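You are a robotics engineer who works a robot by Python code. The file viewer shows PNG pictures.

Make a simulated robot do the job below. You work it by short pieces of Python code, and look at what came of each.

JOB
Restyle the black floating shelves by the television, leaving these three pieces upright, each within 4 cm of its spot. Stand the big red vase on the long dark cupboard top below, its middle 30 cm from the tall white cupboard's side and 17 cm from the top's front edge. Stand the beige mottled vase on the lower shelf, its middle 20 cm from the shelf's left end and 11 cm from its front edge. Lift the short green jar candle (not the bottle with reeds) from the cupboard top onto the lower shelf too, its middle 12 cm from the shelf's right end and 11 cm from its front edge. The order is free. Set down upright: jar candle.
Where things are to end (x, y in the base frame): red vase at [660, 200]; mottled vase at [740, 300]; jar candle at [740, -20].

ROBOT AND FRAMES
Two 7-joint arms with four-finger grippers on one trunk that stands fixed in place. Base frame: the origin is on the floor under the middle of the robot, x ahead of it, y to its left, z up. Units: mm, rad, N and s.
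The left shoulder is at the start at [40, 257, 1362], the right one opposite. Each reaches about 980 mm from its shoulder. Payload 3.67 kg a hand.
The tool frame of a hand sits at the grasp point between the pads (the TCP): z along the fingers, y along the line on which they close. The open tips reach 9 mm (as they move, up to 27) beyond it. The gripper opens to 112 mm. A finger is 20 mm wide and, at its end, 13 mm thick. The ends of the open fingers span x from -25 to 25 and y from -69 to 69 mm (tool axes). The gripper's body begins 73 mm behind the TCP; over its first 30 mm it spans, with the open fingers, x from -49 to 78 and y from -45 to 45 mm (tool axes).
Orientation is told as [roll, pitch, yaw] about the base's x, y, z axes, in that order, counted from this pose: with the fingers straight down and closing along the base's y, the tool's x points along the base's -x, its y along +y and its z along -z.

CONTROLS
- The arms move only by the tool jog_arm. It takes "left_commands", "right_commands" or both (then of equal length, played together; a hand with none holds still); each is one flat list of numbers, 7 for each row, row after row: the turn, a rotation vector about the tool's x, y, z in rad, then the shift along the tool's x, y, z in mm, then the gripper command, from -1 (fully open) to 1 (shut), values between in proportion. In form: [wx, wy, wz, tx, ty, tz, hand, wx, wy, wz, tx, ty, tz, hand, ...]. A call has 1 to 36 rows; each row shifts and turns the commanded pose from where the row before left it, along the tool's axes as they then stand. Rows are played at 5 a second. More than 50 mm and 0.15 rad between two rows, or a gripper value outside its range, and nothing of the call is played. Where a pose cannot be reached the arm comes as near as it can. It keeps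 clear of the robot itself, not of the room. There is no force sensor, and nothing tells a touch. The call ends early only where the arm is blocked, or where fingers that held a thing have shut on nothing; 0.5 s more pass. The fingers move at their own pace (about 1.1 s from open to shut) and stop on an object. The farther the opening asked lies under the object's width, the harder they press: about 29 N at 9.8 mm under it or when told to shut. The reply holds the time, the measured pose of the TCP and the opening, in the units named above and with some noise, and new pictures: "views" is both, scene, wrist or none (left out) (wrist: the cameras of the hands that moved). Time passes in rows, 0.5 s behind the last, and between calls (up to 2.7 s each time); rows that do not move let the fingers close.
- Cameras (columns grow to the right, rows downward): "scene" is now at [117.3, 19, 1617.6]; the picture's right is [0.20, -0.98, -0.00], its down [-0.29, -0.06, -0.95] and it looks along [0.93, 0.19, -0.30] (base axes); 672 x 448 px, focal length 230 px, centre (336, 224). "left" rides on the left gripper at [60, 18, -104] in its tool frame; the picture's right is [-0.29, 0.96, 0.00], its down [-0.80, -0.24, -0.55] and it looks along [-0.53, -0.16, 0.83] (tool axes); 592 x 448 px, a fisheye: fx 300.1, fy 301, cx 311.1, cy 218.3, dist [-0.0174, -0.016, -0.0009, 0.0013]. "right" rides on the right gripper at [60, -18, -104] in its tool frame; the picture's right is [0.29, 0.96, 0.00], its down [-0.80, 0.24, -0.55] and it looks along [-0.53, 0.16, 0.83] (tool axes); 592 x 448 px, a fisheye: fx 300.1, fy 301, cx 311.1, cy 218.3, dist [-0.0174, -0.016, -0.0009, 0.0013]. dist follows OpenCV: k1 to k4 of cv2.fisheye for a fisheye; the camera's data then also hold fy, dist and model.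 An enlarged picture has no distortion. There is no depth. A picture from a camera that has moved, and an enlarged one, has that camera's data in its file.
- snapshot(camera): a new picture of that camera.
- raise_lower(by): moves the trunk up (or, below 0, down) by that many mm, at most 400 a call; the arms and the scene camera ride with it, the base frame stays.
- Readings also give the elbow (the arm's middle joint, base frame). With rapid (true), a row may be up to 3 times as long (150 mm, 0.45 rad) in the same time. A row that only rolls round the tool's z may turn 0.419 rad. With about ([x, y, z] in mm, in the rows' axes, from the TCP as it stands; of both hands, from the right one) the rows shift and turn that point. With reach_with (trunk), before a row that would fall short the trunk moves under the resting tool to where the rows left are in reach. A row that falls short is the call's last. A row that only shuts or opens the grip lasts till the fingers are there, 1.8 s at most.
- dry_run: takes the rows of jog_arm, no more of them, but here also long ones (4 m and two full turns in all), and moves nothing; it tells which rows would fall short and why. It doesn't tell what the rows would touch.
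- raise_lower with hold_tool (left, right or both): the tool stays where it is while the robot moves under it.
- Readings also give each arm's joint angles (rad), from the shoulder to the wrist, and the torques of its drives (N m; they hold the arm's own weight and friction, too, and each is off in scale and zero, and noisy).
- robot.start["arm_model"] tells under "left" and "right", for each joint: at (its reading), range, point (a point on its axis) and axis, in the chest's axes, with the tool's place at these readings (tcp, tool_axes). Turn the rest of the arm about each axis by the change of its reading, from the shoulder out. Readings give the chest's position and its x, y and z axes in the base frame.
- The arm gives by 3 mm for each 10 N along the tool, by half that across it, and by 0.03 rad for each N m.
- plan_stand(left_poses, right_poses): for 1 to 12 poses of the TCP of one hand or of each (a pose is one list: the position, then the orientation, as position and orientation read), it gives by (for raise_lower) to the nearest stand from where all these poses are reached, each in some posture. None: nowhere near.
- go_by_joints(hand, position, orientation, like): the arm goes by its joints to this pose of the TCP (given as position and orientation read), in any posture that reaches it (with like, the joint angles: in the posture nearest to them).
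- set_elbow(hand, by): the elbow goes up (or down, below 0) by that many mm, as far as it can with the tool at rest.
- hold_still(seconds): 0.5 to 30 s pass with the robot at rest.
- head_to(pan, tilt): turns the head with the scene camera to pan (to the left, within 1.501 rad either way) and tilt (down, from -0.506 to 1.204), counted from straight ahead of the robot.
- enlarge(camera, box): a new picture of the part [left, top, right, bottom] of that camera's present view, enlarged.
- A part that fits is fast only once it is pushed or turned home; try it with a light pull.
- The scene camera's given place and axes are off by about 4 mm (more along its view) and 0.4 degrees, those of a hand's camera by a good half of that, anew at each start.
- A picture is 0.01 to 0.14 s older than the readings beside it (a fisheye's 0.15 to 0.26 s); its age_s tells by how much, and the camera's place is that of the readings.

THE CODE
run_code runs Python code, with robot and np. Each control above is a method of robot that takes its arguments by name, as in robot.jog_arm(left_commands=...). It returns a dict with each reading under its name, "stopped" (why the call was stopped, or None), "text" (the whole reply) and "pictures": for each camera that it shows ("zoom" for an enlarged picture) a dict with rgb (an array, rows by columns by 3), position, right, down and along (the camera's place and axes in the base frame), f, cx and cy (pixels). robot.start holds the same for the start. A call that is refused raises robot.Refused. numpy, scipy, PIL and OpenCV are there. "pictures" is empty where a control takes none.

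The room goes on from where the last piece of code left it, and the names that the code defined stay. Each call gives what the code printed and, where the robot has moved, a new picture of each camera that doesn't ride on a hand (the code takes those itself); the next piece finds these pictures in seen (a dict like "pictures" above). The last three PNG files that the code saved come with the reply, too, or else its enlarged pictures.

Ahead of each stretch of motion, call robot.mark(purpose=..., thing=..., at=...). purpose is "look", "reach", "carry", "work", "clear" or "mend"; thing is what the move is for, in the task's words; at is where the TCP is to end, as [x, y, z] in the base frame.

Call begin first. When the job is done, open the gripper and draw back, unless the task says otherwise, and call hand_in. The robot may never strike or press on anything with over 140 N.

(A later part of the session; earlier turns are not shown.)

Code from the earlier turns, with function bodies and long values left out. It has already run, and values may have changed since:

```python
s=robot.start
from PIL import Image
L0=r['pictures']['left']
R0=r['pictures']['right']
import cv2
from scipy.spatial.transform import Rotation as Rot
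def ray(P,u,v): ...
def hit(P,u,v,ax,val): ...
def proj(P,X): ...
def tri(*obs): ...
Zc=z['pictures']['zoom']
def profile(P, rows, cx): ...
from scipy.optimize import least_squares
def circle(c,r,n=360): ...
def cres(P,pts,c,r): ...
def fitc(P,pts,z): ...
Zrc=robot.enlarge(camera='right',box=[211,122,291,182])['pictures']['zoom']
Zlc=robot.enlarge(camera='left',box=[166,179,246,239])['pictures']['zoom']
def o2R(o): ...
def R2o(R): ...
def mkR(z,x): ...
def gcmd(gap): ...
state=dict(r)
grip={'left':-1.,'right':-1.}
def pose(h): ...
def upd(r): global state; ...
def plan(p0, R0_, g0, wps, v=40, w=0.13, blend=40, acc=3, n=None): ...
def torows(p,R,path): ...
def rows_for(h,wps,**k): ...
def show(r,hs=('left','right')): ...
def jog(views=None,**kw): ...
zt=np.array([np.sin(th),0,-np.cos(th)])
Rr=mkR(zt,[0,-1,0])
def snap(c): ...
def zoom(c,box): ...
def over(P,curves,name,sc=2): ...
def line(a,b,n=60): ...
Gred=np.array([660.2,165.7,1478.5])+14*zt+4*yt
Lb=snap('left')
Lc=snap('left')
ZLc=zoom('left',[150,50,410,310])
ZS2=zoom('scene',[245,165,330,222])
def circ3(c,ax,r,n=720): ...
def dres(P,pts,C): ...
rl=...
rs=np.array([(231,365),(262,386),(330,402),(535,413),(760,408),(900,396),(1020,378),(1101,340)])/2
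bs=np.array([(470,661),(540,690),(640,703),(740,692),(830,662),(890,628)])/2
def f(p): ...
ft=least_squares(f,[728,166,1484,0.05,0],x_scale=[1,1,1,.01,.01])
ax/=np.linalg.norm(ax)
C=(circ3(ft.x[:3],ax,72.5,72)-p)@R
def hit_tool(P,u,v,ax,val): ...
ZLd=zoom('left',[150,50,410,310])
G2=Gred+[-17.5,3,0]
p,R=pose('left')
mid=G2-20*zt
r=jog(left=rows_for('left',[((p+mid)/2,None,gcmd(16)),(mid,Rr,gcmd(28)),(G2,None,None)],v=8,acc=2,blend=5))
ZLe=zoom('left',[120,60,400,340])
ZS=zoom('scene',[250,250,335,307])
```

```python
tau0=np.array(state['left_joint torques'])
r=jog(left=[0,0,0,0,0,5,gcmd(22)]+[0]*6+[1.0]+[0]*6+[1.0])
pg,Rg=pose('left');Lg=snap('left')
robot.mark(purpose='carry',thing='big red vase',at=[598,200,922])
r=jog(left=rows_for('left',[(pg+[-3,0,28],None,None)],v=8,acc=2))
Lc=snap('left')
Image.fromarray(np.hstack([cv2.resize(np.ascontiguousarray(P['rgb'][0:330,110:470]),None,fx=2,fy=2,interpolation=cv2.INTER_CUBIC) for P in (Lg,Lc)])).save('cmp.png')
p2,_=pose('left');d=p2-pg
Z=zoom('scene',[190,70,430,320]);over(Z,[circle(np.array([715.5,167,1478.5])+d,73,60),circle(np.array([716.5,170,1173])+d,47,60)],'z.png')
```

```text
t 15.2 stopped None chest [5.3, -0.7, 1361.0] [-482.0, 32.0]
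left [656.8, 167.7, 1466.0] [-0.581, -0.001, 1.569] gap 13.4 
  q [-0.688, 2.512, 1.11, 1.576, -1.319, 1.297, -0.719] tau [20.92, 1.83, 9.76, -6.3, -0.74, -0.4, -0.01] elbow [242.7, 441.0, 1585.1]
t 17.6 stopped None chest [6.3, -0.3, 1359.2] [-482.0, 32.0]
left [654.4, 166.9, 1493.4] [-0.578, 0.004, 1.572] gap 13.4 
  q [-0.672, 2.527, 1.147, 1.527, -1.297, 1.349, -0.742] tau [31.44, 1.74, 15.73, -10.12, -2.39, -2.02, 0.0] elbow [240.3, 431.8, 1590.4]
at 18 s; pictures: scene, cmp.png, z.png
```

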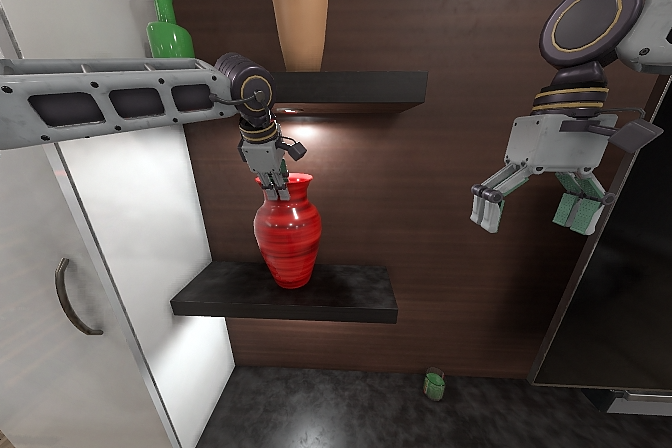

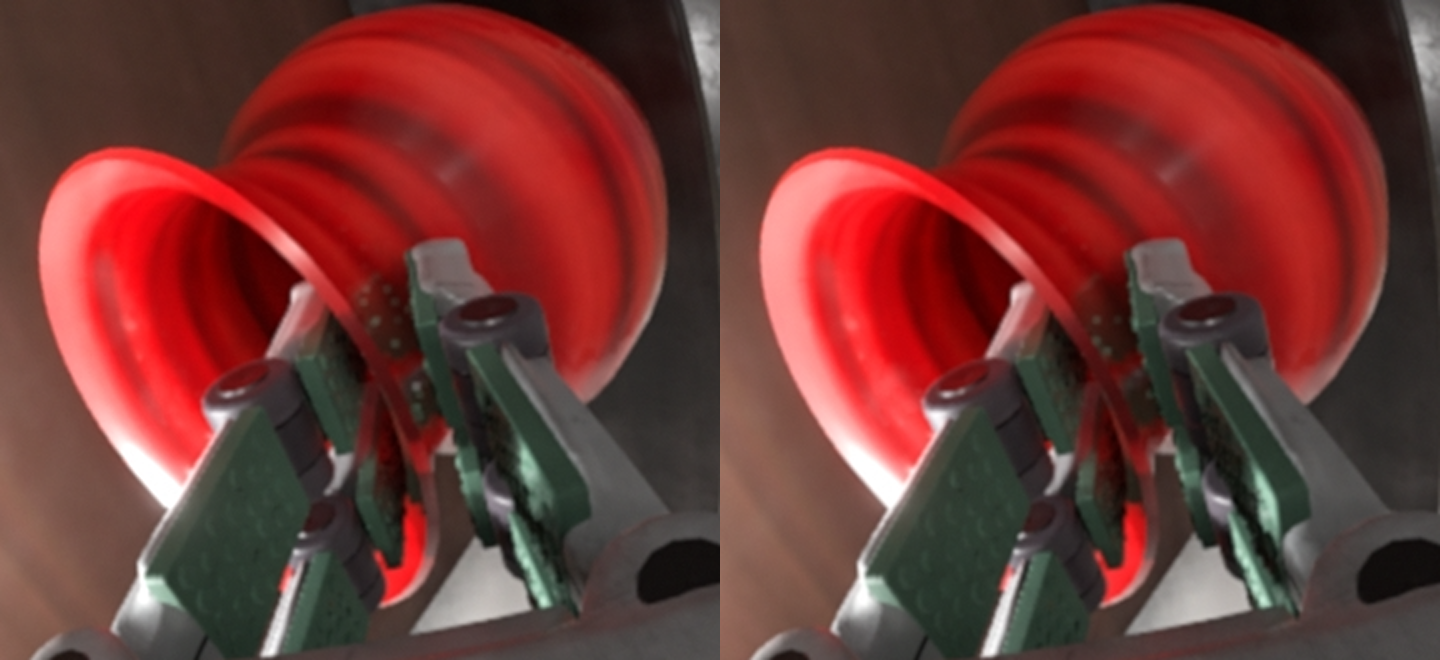

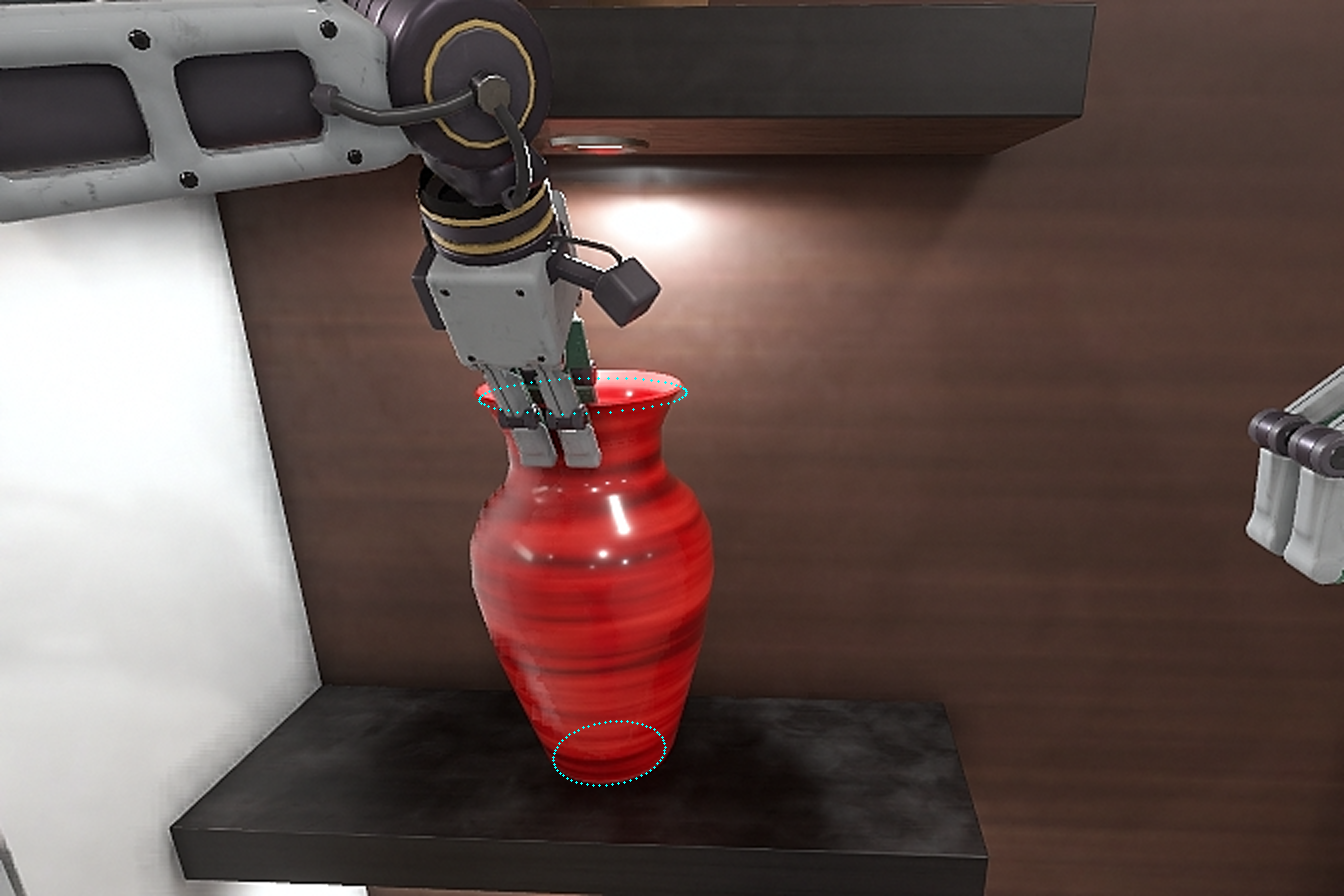

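```python
Lhold=Lc
def P6(p,R): return [float(x) for x in np.r_[p,R2o(R)]]
print(robot.plan_stand(left_poses=[P6([600,200,921],Rr),P6([445,200,960],Rr)])['text'])
for el in (30,45,60):
    e=np.radians(el)
    for sx in (1,-1):
        Rc=mkR([np.cos(e),0,-np.sin(e)],[0,0,sx])
        print(el,sx,robot.plan_stand(right_poses=[P6([783,-363,680],Rc),P6([740,-20,1225],Rc)])['text'])
Image.fromarray(np.vstack([cv2.resize(np.ascontiguousarray(P['rgb'][0:150]),None,fx=2,fy=2,interpolation=cv2.INTER_CUBIC) for P in (L0,R0,snap('right'))])).save('leg.png')
for z in (0,300,500,700): print(z,hit(R0,400,47,2,z),hit(R0,480,38,2,z),hit(L0,260,65,2,z),hit(L0,120,82,2,z))
```

```text
by: 0.0
30 1 by: -300.0
30 -1 by: -300.0
45 1 by: -200.0
45 -1 by: -200.0
60 1 by: -200.0
60 -1 by: -200.0
0 [248.889 167.079   0.   ] [-29.769 591.179   0.   ] [304.233 -34.25    0.   ] [   2.608 -943.116   -0.   ]
300 [275.581  83.856 300.   ] [ 49.264 428.298 300.   ] [298.722  19.242 300.   ] [  49.152 -732.77   300.   ]
500 [293.376  28.374 500.   ] [101.952 319.71  500.   ] [295.048  54.903 500.   ] [  80.182 -592.539  500.   ]
700 [311.171 -27.108 700.   ] [154.64  211.123 700.   ] [291.374  90.565 700.   ] [ 111.211 -452.308  700.   ]
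at 18 s; pictures: scene, leg.png
```

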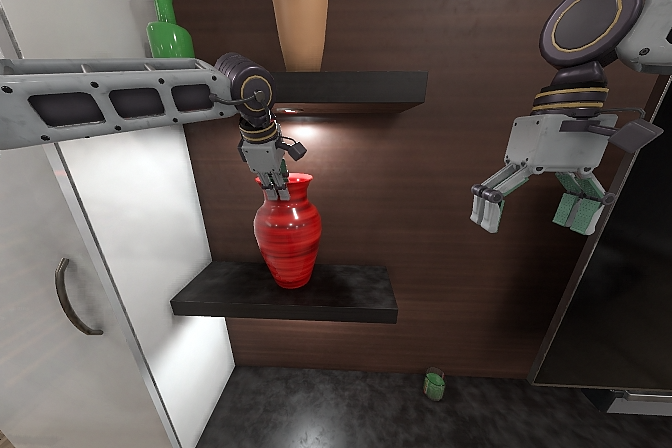

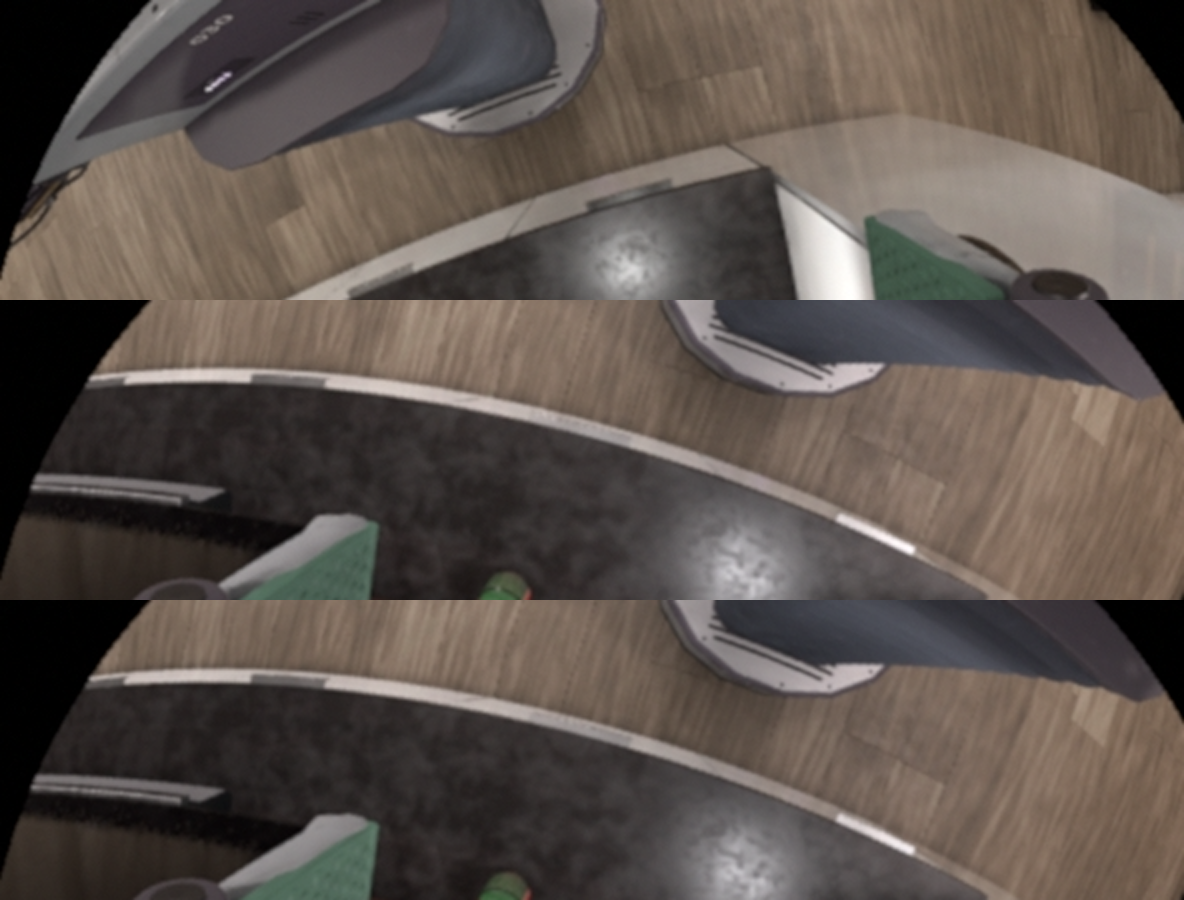

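```python
def ok(**k):
    t=robot.dry_run(**k)['text'];print(t);return t.startswith('every row')
p,R=pose('left')
rw=rows_for('left',[([440,190,1496],None,None),([440,198,1290],None,None)],v=30,acc=4,blend=90)
if ok(left_commands=rw):
    r=jog(left=rw)
    Lc=snap('left')
    Image.fromarray(np.hstack([cv2.resize(np.ascontiguousarray(P['rgb'][0:330,110:470]),None,fx=2,fy=2,interpolation=cv2.INTER_CUBIC) for P in (Lhold,Lc)])).save('cmp.png')
```

```text
every row is in reach
t 22.5 stopped None chest [6.1, 0.5, 1361.8] [-482.0, 32.0]
left [441.6, 197.8, 1288.4] [-0.582, 0.002, 1.571] gap 13.4 
  q [-0.543, 2.021, 0.942, 2.499, -1.637, 1.285, -0.241] tau [18.91, 5.98, 14.42, -8.08, -3.17, -0.8, 0.02] elbow [147.3, 561.5, 1502.9]
at 23 s; pictures: scene, cmp.png
```

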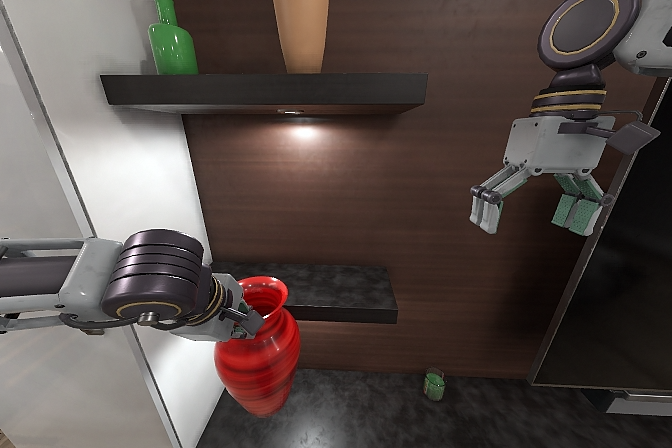

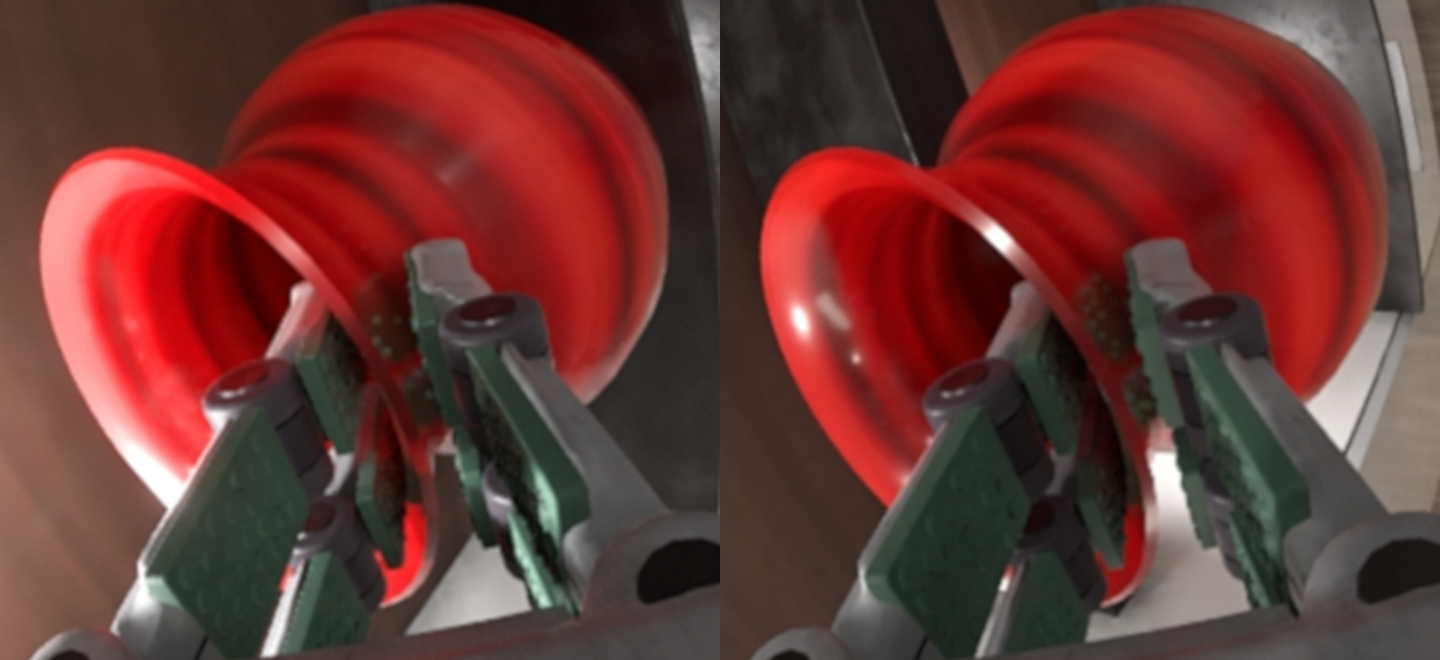

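```python
S3=snap('scene');Zc3=zoom('scene',[394,357,474,411]);Zk3=zoom('scene',[330,340,420,400])
r=upd(robot.raise_lower(by=-280));show(r)
L4=snap('left');R4=snap('right');S4=snap('scene')
cup=lambda z:[line([490,-600,z],[490,500,z]),line([850,-600,z],[850,500,z]),line([490,500,z],[850,500,z],30)]
over(L4,cup(628),'l.png');over(R4,cup(628),'r.png');over(S4,cup(628),'s.png')
```

```text
t 26.6 stopped None chest [4.4, 0.3, 1082.1] [-202.0, 312.0]
left [438.7, 197.5, 1009.5] [-0.583, 0.003, 1.571] gap 13.4 
  q [-0.559, 2.016, 0.958, 2.499, -1.642, 1.293, -0.243] tau [18.74, 5.83, 14.01, -8.58, -3.1, -0.76, -0.03] elbow [149.2, 564.5, 1221.1]
right [451.0, -255.7, 1215.2] [-0.001, 0.0, -0.001] gap 112.1 
  q [-0.309, 2.346, 0.873, 1.721, 2.381, -1.794, 0.71] tau [14.06, 7.55, 9.04, -8.02, -0.17, 0.05, 0.03] elbow [139.0, -490.2, 1325.9]
at 27 s; pictures: scene, l.png, r.png, s.png
```

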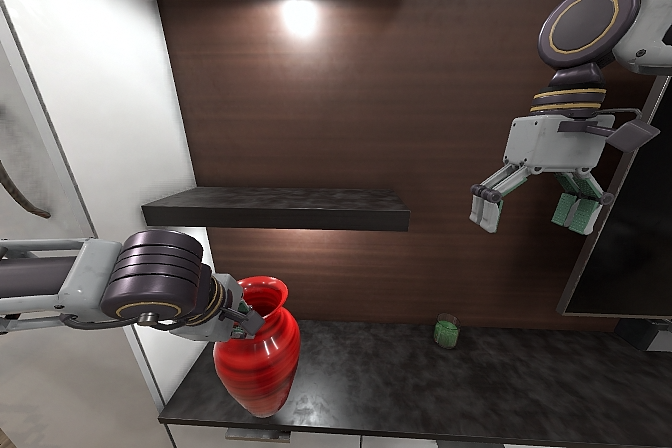

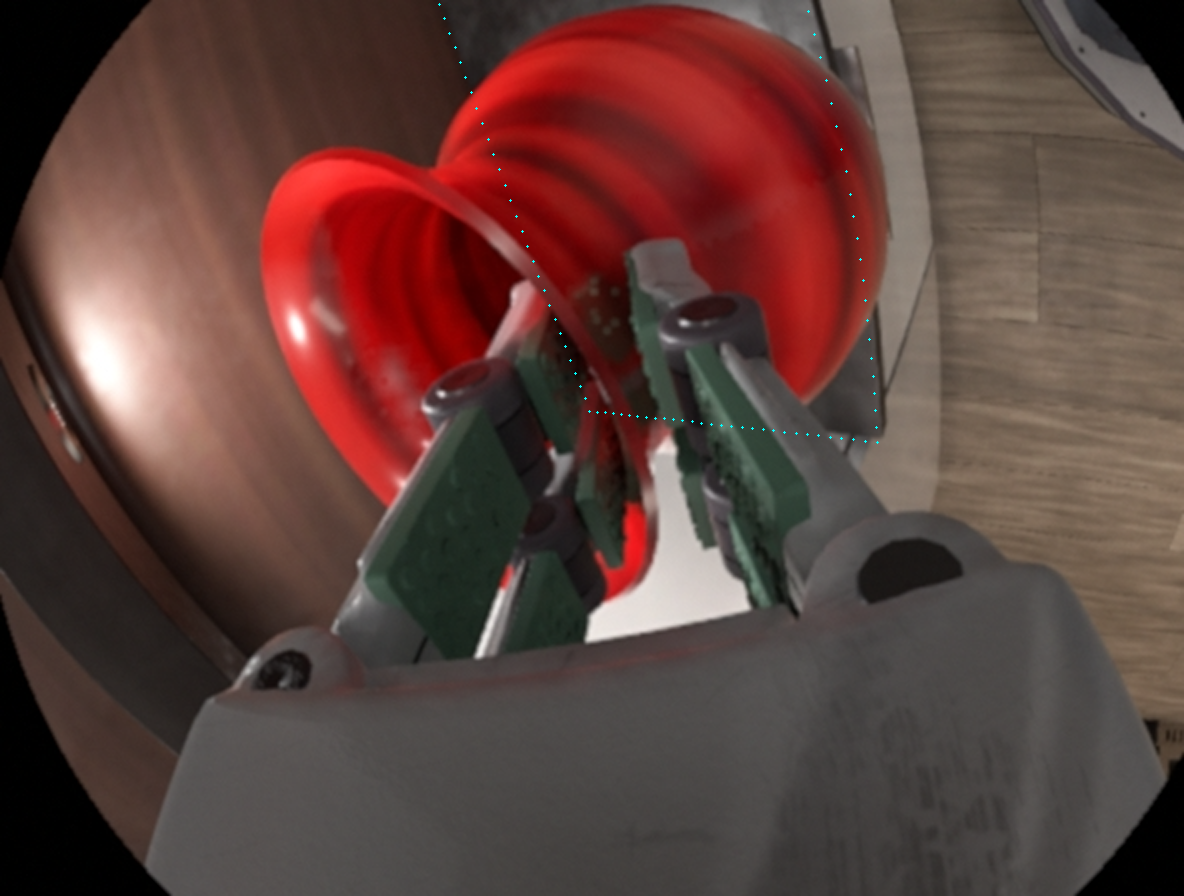

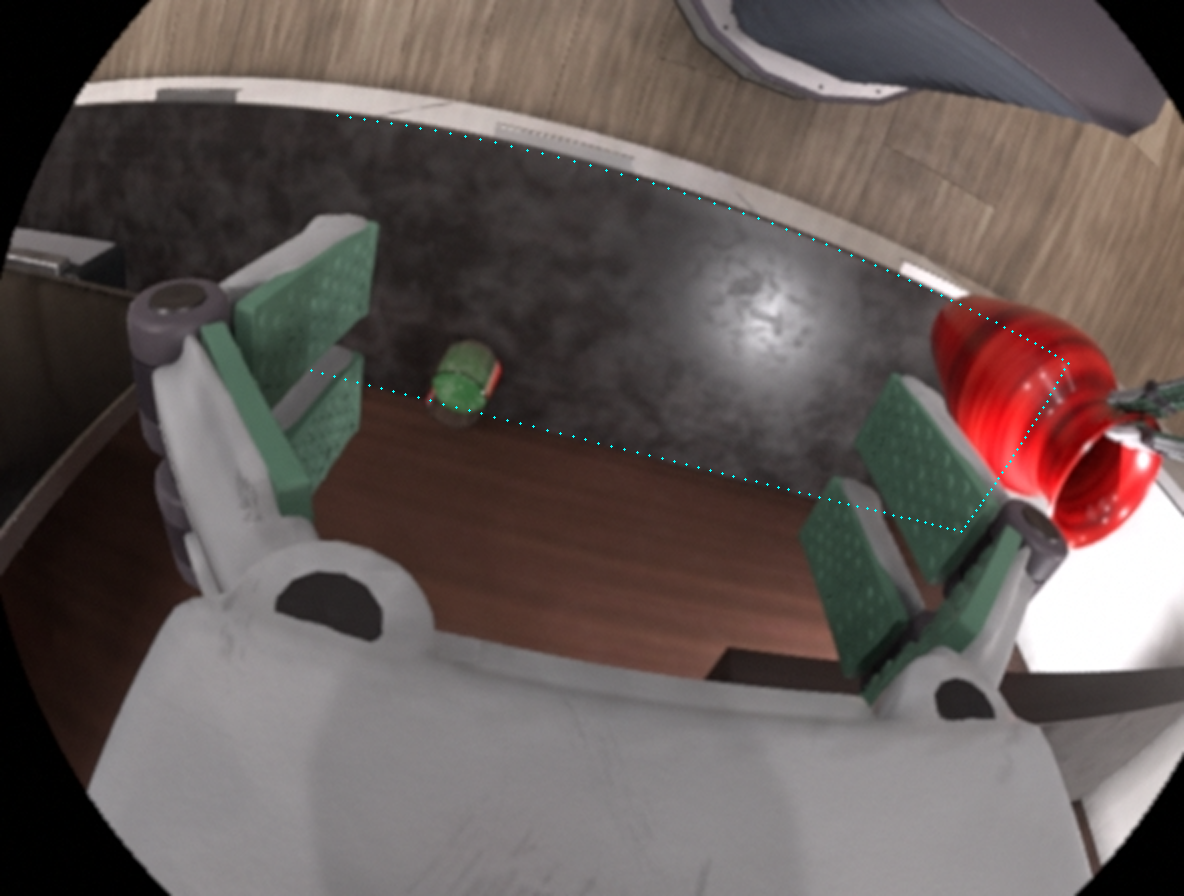

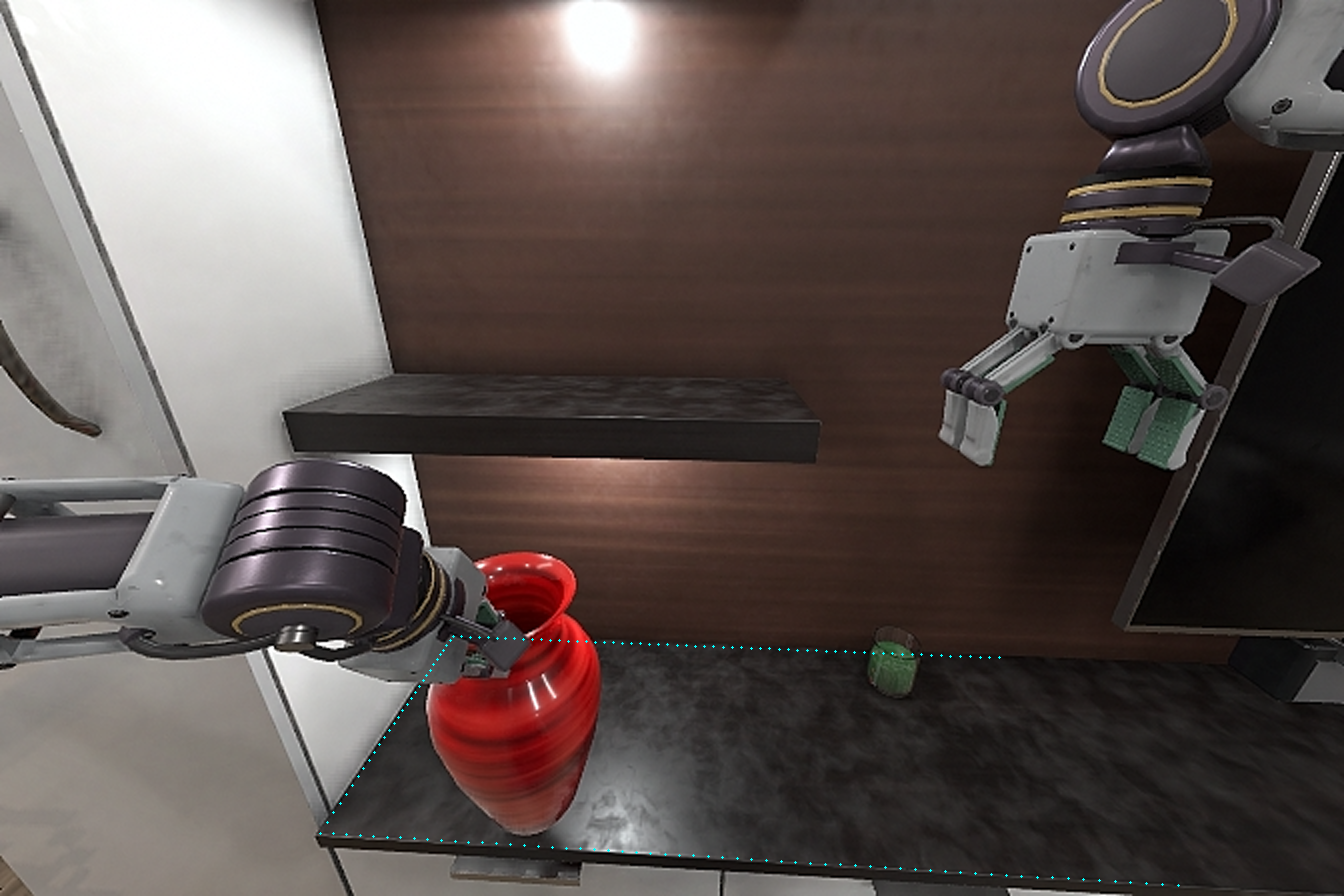

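```python
Zc4=zoom('scene',[410,306,482,354]);Zrc4=zoom('right',[192,152,272,232])
over(Zc4,[circle([783,-363,628],40,50),circle([783,-363,713],40,50)],'c1.png',1)
over(Zrc4,[circle([783,-363,628],40,50),circle([783,-363,713],40,50)],'c2.png',1)
rw=rows_for('left',[([570,199,965],None,None),([598,199,938],None,None)],v=26,acc=3,blend=35)
if ok(left_commands=rw):
    r=jog(left=rw)
    Z5=zoom('right',[380,120,520,260]);over(Z5,[circle([660,200,628],47,50)],'z.png',1)
```

```text
every row is in reach
t 29.0 stopped None chest [6.4, 0.0, 1081.2] [-202.0, 312.0]
left [599.2, 198.5, 938.0] [-0.58, 0.002, 1.572] gap 13.4 
  q [-0.836, 2.286, 0.867, 2.075, -1.789, 1.007, -0.323] tau [28.81, 4.15, 17.71, -6.98, -2.69, -0.84, 0.01] elbow [239.6, 505.7, 1233.4]
at 29 s; pictures: scene, c1.png, c2.png, z.png
```

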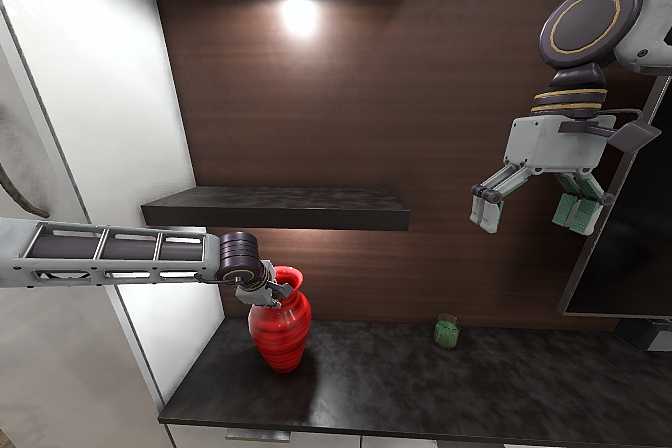

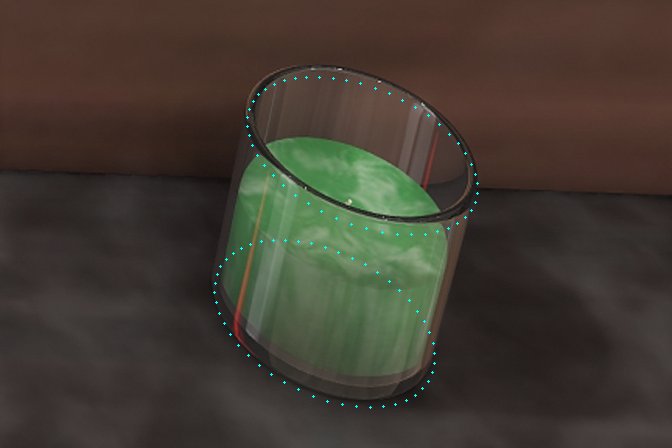

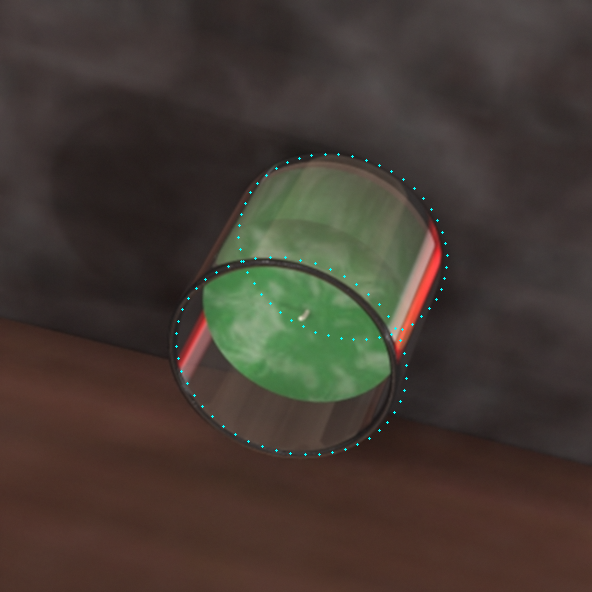

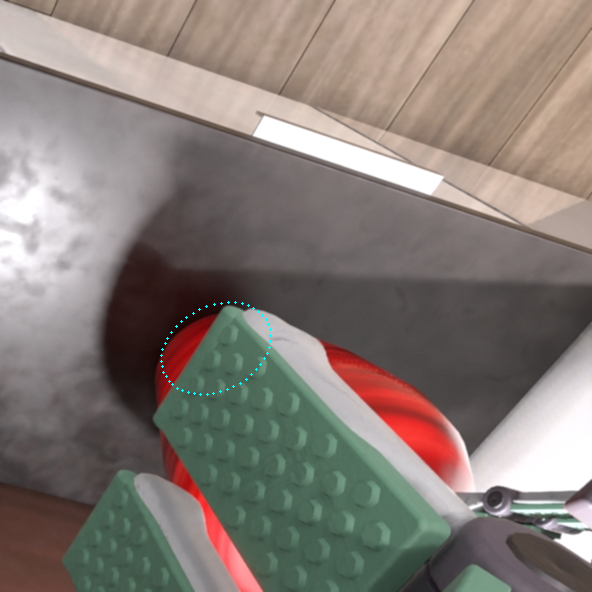

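```python
print(tri((Zc,314,258),(Zrc,310,312),(Zlc,302,323),(Zc4,349,203),(Zrc4,303,317)))
r=jog(left=rows_for('left',[([596,199,920],None,None)],v=6,acc=2))
Z5=zoom('scene',[220,300,350,390]);over(Z5,[circle([660,200,628],47,50)],'z.png',1)
```

```text
(array([ 780.473, -362.63 ,  686.673]), [2.5, 1.8, 2.5, 2.6, 2.6])
t 30.6 stopped None chest [4.6, 0.6, 1081.7] [-202.0, 312.0]
left [596.1, 199.0, 923.1] [-0.587, 0.004, 1.568] gap 13.4 
  q [-0.867, 2.274, 0.862, 2.096, -1.845, 0.998, -0.29] tau [24.63, 3.59, 13.39, -5.23, -1.79, -0.37, -0.09] elbow [241.1, 507.6, 1224.7]
at 31 s; pictures: scene, z.png
```

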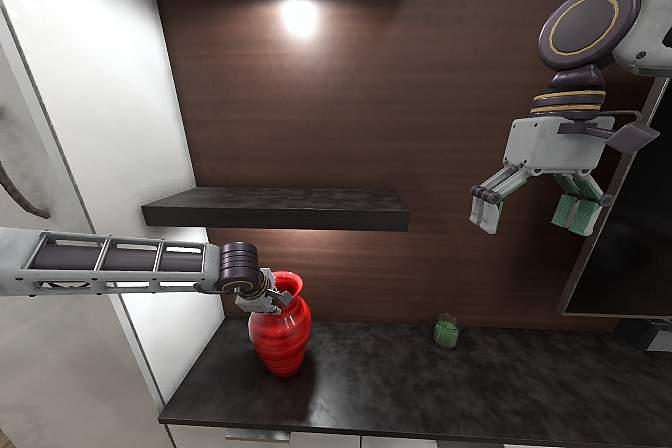

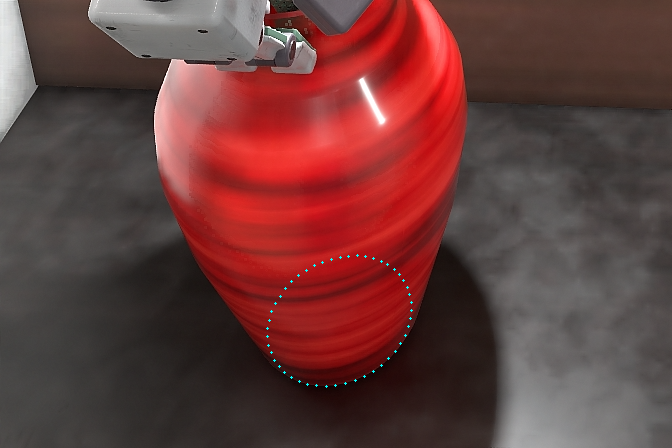

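```python
p,R=pose('left')
robot.mark(purpose='clear',thing='big red vase',at=[500,215,1040])
p1=p+[0,0,-2]
path=[(p1,R,1.0),(p1,R,gcmd(18)),(p1,R,gcmd(40))]+plan(p1,R,gcmd(40),[(p1-70*zt,None,gcmd(46)),([500,215,1040],None,gcmd(60))],v=32,acc=3,blend=25)
rw=torows(p,R,path)
if ok(left_commands=rw):
    r=jog(left=rw)
    Z5=zoom('scene',[200,255,370,390]);over(Z5,[circle([660,200,630],47,50),circle([660,200,935.5],73,50)],'z.png',1)
e=np.radians(45);zc=np.array([np.cos(e),0,-np.sin(e)]);Rc=mkR(zc,[0,0,-1])
Gc=np.array([781,-363,685.])
print(ok(right_commands=rows_for('right',[(Gc-170*zc,Rc,None),(Gc,None,None),([735,-345,800],None,None),([715,-280,1275],None,None),([735,-40,1275],None,None),([740,-20,1228],None,None)],n=36)))
```

```text
every row is in reach
t 34.2 stopped None chest [4.0, -0.2, 1080.7] [-202.0, 312.0]
left [500.5, 215.7, 1035.7] [-0.587, 0.002, 1.569] gap 59.8 
  q [-0.585, 2.059, 0.958, 2.311, -1.607, 1.257, -0.391] tau [15.97, 7.63, 10.79, -6.12, -0.98, -0.4, -0.01] elbow [159.6, 556.8, 1229.9]
right hand would fall short: row 15, 31, 32, 33, 34 (row 15: joint 1, 2 at its end (1 is at the shoulder); short by 35.0 mm and 0.0 rad; another posture of the arm reaches the last pose; with reach_with the robot looks for a place from which the rows are in reach)
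False
at 34 s; pictures: scene, z.png
```

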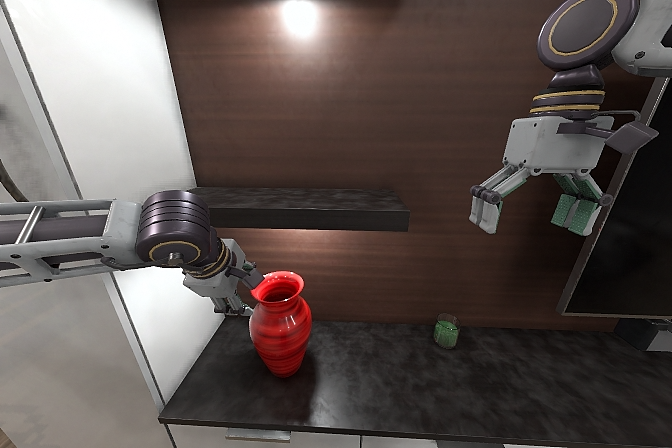

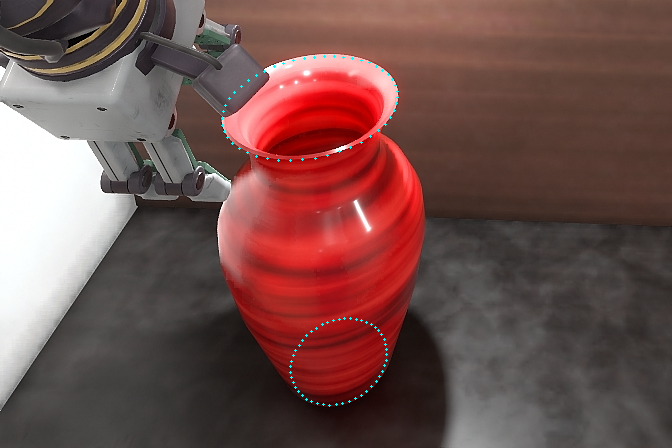

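```python
AM=s['arm_model']
def fk(h,q,chest=None):
    m=AM[h];R=np.eye(3);t=np.zeros(3);pts=[]
    for i in range(7):
        a=np.array(m['axis'][i]);a=a/np.linalg.norm(a);pt=np.array(m['point'][i]);pts.append(R@pt+t)
        Ri=Rot.from_rotvec(a*(q[i]-m['at'][i])).as_matrix()
        t=t+R@(pt-Ri@pt);R=R@Ri
    c=np.array(state['chest position'] if chest is None else chest)
    return R@np.array(m['tcp'])+t+c,R@np.array(m['tool_axes']).T,np.array(pts)+c
def ik(h,p,R,q0,chest=None,reg=2.):
    rg=np.array(AM[h]['range']);q0=np.clip(q0,rg[:,0]+.011,rg[:,1]-.011)
    def f(q):
        a,B,_=fk(h,q,chest);return np.r_[a-p,300*Rot.from_matrix(R.T@B).as_rotvec(),reg*(q-q0)]
    o=least_squares(f,q0,bounds=(rg[:,0]+.01,rg[:,1]-.01));return o.x,np.linalg.norm(o.fun[:6])
for h in ('left','right'): print(fk(h,state[h+'_joint angles'])[0],state[h+'_position'])
def Rcand(el,yaw=0,sx=-1):
    e=np.radians(el);a=np.radians(yaw);return mkR([np.cos(e)*np.cos(a),np.cos(e)*np.sin(a),-np.sin(e)],[0,0,sx])
for el in (35,45,55):
    Rc=Rcand(el);zc=Rc[:,2]
    print(el,'pick',end=' ');ok(right_commands=rows_for('right',[(Gc-170*zc,Rc,None),(Gc,None,None)]))
    for yaw in (0,25,45):
        print(el,yaw,end=' ');ok(right_commands=rows_for('right',[(Gc-170*zc,Rc,None),(Gc,None,None),([735,-345,800],None,None),([690,-290,1275],Rcand(el,yaw/2),None),([735,-40,1275],Rcand(el,yaw),None),([740,-20,1228],None,None)],n=36,acc=.5,blend=5))
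```

```text
[ 497.262  215.692 1039.565] [500.5, 215.7, 1035.7]
[ 445.732 -256.161 1216.74 ] [449.0, -256.6, 1214.8]
35 pick right hand would fall short: row 17, 18, 19, 20 (row 17: joint 1, 2 at its end (1 is at the shoulder); short by 3.0 mm and 0.0 rad; another posture of the arm reaches the last pose; with reach_with the robot looks for a place from which the rows are in reach)
35 0 right hand would fall short: row 14, 15, 33, 34, 35 (row 14: joint 1, 2 at its end (1 is at the shoulder); short by 14.0 mm and 0.0 rad; another posture of the arm reaches the last pose; with reach_with the robot looks for a place from which the rows are in reach)
35 25 right hand would fall short: row 14, 15, 35 (row 14: joint 1, 2 at its end (1 is at the shoulder); short by 14.0 mm and 0.0 rad; another posture of the arm reaches the last pose; with reach_with the robot looks for a place from which the rows are in reach)
35 45 right hand would fall short: row 14, 15, 35 (row 14: joint 1, 2 at its end (1 is at the shoulder); short by 14.0 mm and 0.0 rad; another posture of the arm reaches the last pose; with reach_with the robot looks for a place from which the rows are in reach)
45 pick right hand would fall short: row 18, 19, 20 (row 18: joint 1, 2 at its end (1 is at the shoulder); short by 26.0 mm and 0.0 rad; another posture of the arm reaches the last pose; with reach_with the robot looks for a place from which the rows are in reach)
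45 0 right hand would fall short: row 14, 15, 32, 33, 34, 35 (row 14: joint 1, 2 at its end (1 is at the shoulder); short by 11.0 mm and 0.0 rad; another posture of the arm reaches the last pose; with reach_with the robot looks for a place from which the rows are in reach)
45 25 right hand would fall short: row 14, 15, 33, 34, 35 (row 14: joint 1, 2 at its end (1 is at the shoulder); short by 11.0 mm and 0.0 rad; another posture of the arm reaches the last pose; with reach_with the robot looks for a place from which the rows are in reach)
45 45 right hand would fall short: row 14, 15, 34, 35 (row 14: joint 1, 2 at its end (1 is at the shoulder); short by 11.0 mm and 0.0 rad; another posture of the arm reaches the last pose; with reach_with the robot looks for a place from which the rows are in reach)
55 pick right hand would fall short: row 17, 18, 19 (row 17: joint 1, 2 at its end (1 is at the shoulder); short by 29.0 mm and 0.0 rad; another posture of the arm reaches the last pose; with reach_with the robot looks for a place from which the rows are in reach)
55 0 right hand would fall short: row 14, 15, 31, 32, 33, 34, 35 (row 14: joint 1, 2 at its end (1 is at the shoulder); short by 19.0 mm and 0.0 rad; another posture of the arm reaches the last pose; with reach_with the robot looks for a place from which the rows are in reach)
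55 25 right hand would fall short: row 14, 15, 32, 33, 34, 35 (row 14: joint 1, 2 at its end (1 is at the shoulder); short by 19.0 mm and 0.0 rad; another posture of the arm reaches the last pose; with reach_with the robot looks for a place from which the rows are in reach)
55 45 right hand would fall short: row 14, 15, 32, 33, 34, 35 (row 14: joint 1, 2 at its end (1 is at the shoulder); short by 19.0 mm and 0.0 rad; another posture of the arm reaches the last pose; with reach_with the robot looks for a place from which the rows are in reach)
at 34 s; pictures: scene
```

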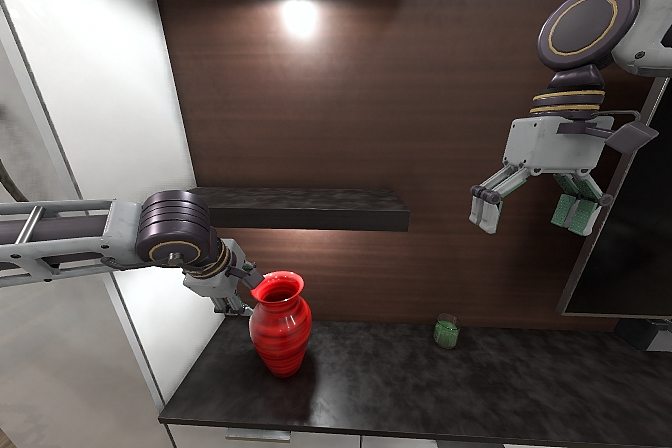

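```python
rng=np.random.default_rng(0)
def cands(h,p,R,N=60,chest=None):
    rg=np.array(AM[h]['range']);out=[];q0=np.array(state[h+'_joint angles']);p0=fk(h,q0,chest)[0]
    for i in range(N):
        q,e_=ik(h,p,R,rng.uniform(rg[:,0],rg[:,1]),chest,reg=.05)
        if e_<1:
            tr=np.array([fk(h,q0+t*(q-q0),chest)[0] for t in np.linspace(0,1,21)])
            d=(p-p0)/np.linalg.norm(p-p0);t=np.clip((tr-p0)@d,0,np.linalg.norm(p-p0));dev=np.linalg.norm(tr-p0-t[:,None]*d,axis=1).max()
            out.append((dev,q,fk(h,q,chest)[2][3],tr))
    return sorted(out,key=lambda x:x[0])
CC={}
for sx in (-1,1):
    Rc=Rcand(45,0,sx);zc=Rc[:,2];print(sx)
    CC[sx]=[c for c in cands('right',Gc-190*zc,Rc) if c[1][1]<1.6]
    for dev,q,el,tr in CC[sx][:10]: print(round(dev),q,el.round(),tr.min(0).round(),tr.max(0).round())
print(state['right_joint angles'])
```

```text
-1
233 [ 0.268  0.808 -0.212  1.958  0.575 -1.223  0.449] [ 137. -506.  852.] [ 446. -554.  819.] [ 647. -256. 1217.]
234 [ 0.26   0.78  -0.191  1.958  0.563 -1.237  0.426] [ 137. -499.  845.] [ 446. -555.  819.] [ 647. -256. 1217.]
248 [ 0.225  0.468  0.006  1.958  0.405 -1.368  0.169] [ 142. -415.  784.] [ 446. -568.  816.] [ 647. -256. 1217.]
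252 [ 0.226  0.41   0.038  1.958  0.373 -1.387  0.12 ] [ 145. -398.  776.] [ 446. -571.  815.] [ 647. -256. 1217.]
258 [ 0.854  1.248 -1.027  1.958  0.756 -0.932  0.861] [ 155. -581. 1004.] [ 446. -576.  819.] [ 647. -256. 1217.]
271 [ 0.262  0.113  0.196  1.958  0.195 -1.462 -0.138] [ 162. -303.  754.] [ 446. -590.  812.] [ 647. -256. 1217.]
273 [ 1.108  1.281 -1.315  1.958  0.774 -0.881  0.929] [ 161. -584. 1031.] [ 446. -589.  819.] [ 647. -256. 1217.]
282 [ 1.304  1.289 -1.534  1.958  0.783 -0.846  0.975] [ 165. -585. 1049.] [ 446. -597.  819.] [ 647. -256. 1217.]
283 [ 1.327  1.289 -1.56   1.958  0.784 -0.842  0.981] [ 165. -585. 1051.] [ 446. -597.  819.] [ 647. -256. 1217.]
287 [ 0.311 -0.079  0.306  1.958  0.07  -1.486 -0.314] [ 178. -238.  757.] [ 446. -605.  810.] [ 647. -256. 1217.]
1
237 [ 0.514  1.13  -0.614  1.958  0.709 -1.035 -2.418] [ 146. -566.  950.] [ 446. -558.  819.] [ 647. -256. 1217.]
253 [ 0.775  1.232 -0.935  1.958  0.749 -0.951 -2.305] [ 153. -579.  995.] [ 446. -572.  819.] [ 647. -256. 1217.]
256 [ 0.831  1.244 -1.     1.958  0.754 -0.937 -2.288] [ 154. -581. 1002.] [ 446. -575.  819.] [ 647. -256. 1217.]
270 [ 1.049  1.276 -1.249  1.958  0.77  -0.892 -2.228] [ 159. -584. 1026.] [ 446. -586.  819.] [ 647. -256. 1217.]
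271 [ 1.07   1.278 -1.272  1.958  0.772 -0.888 -2.222] [ 160. -584. 1028.] [ 446. -587.  819.] [ 647. -256. 1217.]
272 [ 0.264  0.1    0.203  1.958  0.188 -1.464  2.992] [ 163. -298.  754.] [ 446. -591.  811.] [ 647. -256. 1217.]
279 [ 0.285  0.014  0.252  1.958  0.132 -1.477  2.913] [ 170. -270.  754.] [ 446. -597.  811.] [ 647. -256. 1217.]
289 [ 1.468  1.287 -1.717  1.958  0.79  -0.817 -2.127] [ 168. -585. 1064.] [ 446. -602.  819.] [ 647. -256. 1217.]
291 [ 0.324 -0.117  0.33   1.958  0.045 -1.488  2.791] [ 181. -226.  760.] [ 446. -609.  810.] [ 647. -256. 1217.]
292 [ 2.181  1.116 -2.556  1.958  0.791 -0.625 -1.843] [ 195. -564. 1158.] [ 446. -598.  819.] [ 647. -256. 1217.]
[-0.311, 2.344, 0.873, 1.723, 2.381, -1.792, 0.712]
at 34 s; pictures: none, as the robot has not moved
```

```python
print('TV',tri((S3,529,384),(S4,557,313)),tri((S3,533,384),(S4,563,314)))
for el in (45,35):
  for yaw0 in (0,15):
    Rc=Rcand(el,yaw0);zc=Rc[:,2]
    for via in ([520,-340,950],[450,-340,880],[400,-363,800]):
        t=robot.dry_run(right_commands=rows_for('right',[(via,Rcand(el+10,yaw0),None),(Gc-130*zc,Rc,None),(Gc,None,None),([735,-345,800],None,None),([690,-290,1275],Rcand(el,15),None),([735,-40,1275],Rcand(el,30),None),([740,-20,1228],None,None)],n=36,acc=.5,blend=5))['text']
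        print(el,yaw0,via,t[:150])
```

```text
TV (array([ 656.632, -580.512,  876.873]), [1.9, 1.9]) (array([ 658.697, -597.195,  873.383]), [0.3, 0.3])
45 0 [520, -340, 950] right hand would fall short: row 15, 34, 35 (row 15: joint 1, 2 at its end (1 is at the shoulder); short by 46.0 mm and 0.0 rad; another posture of th
45 0 [450, -340, 880] every row is in reach
45 0 [400, -363, 800] right hand would fall short: row 7, 8, 9, 30, 31, 32, 33, 34, 35 (row 7: joint 4 at its end (1 is at the shoulder); short by 46.0 mm and 0.07 rad; ano
45 15 [520, -340, 950] right hand would fall short: row 14, 15, 22, 25, 27, 29, 30, 31, 32, 33, 34, 35, 36 (row 14: joint 1 at its end (1 is at the shoulder); short by 16.0 
45 15 [450, -340, 880] every row is in reach
45 15 [400, -363, 800] right hand would fall short: row 7, 8, 17, 31, 32, 33, 34, 35 (row 7: joint 4 at its end (1 is at the shoulder); short by 25.0 mm and 0.035 rad; anoth
35 0 [520, -340, 950] right hand would fall short: row 14, 15, 35 (row 14: joint 1, 2 at its end (1 is at the shoulder); short by 9.0 mm and 0.0 rad; another posture of the
35 0 [450, -340, 880] right hand would fall short: row 6, 7, 8 (row 6: joint 4 at its end (1 is at the shoulder); short by 12.0 mm and 0.035 rad; another posture of the arm
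35 0 [400, -363, 800] right hand would fall short: row 6, 7, 8, 9, 29, 30, 31, 32, 33, 34, 35 (row 6: joint 4 at its end (1 is at the shoulder); short by 34.0 mm and 0.07 r
35 15 [520, -340, 950] every row is in reach
35 15 [450, -340, 880] right hand would fall short: row 7 (row 7: joint 4 at its end (1 is at the shoulder); short by 33.0 mm and 0.087 rad; another posture of the arm reach
35 15 [400, -363, 800] right hand would fall short: row 6, 7, 8, 9, 29, 30, 31, 32, 33, 34, 35 (row 6: joint 4 at its end (1 is at the shoulder); short by 25.0 mm and 0.052
at 34 s; pictures: scene
```

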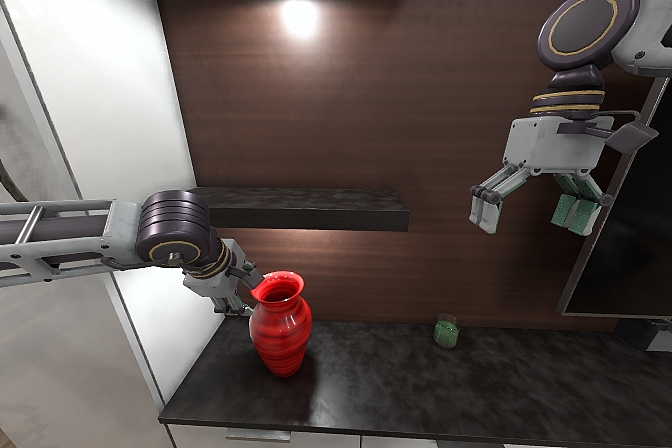

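```python
Rc=Rcand(45,12);zc=Rc[:,2]
p,R=pose('right')
path=plan(p,R,-1,[([445,-350,870],Rcand(56,12),None),(Gc-150*zc+[0,0,-10],Rc,None),(Gc-105*zc,None,None)],v=45,blend=60)
rest=plan(*path[-1],[(Gc,None,None)],n=2,acc=.5)+plan(Gc,Rc,-1,[([735,-345,800],None,None),([690,-290,1275],Rcand(45,20),None),([735,-40,1275],Rcand(45,30),None),([740,-20,1228],None,None)],n=36-len(path)-2,acc=.5,blend=5)
print(len(path))
if ok(right_commands=torows(p,R,path+rest)):
    robot.mark(purpose='reach',thing='jar candle',at=[float(x) for x in Gc])
    r=jog(right=torows(p,R,path))
    R5=snap('right');over(R5,[circle([781,-363,630],40,50),circle([781,-363,717],40,50),line([850,-600,630],[850,0,630])],'r.png')
```

```text
18
every row is in reach
t 39.5 stopped None chest [5.2, -2.0, 1080.8] [-202.0, 312.0]
right [710.2, -379.5, 760.1] [-0.001, -0.78, 0.211] gap 112.1 
  q [0.421, 0.831, -0.377, 1.646, 0.82, -0.97, 0.124] tau [20.06, 10.96, 11.9, 7.59, -0.15, 1.12, -0.04] elbow [167.9, -506.8, 868.3]
at 39 s; pictures: scene, r.png
```

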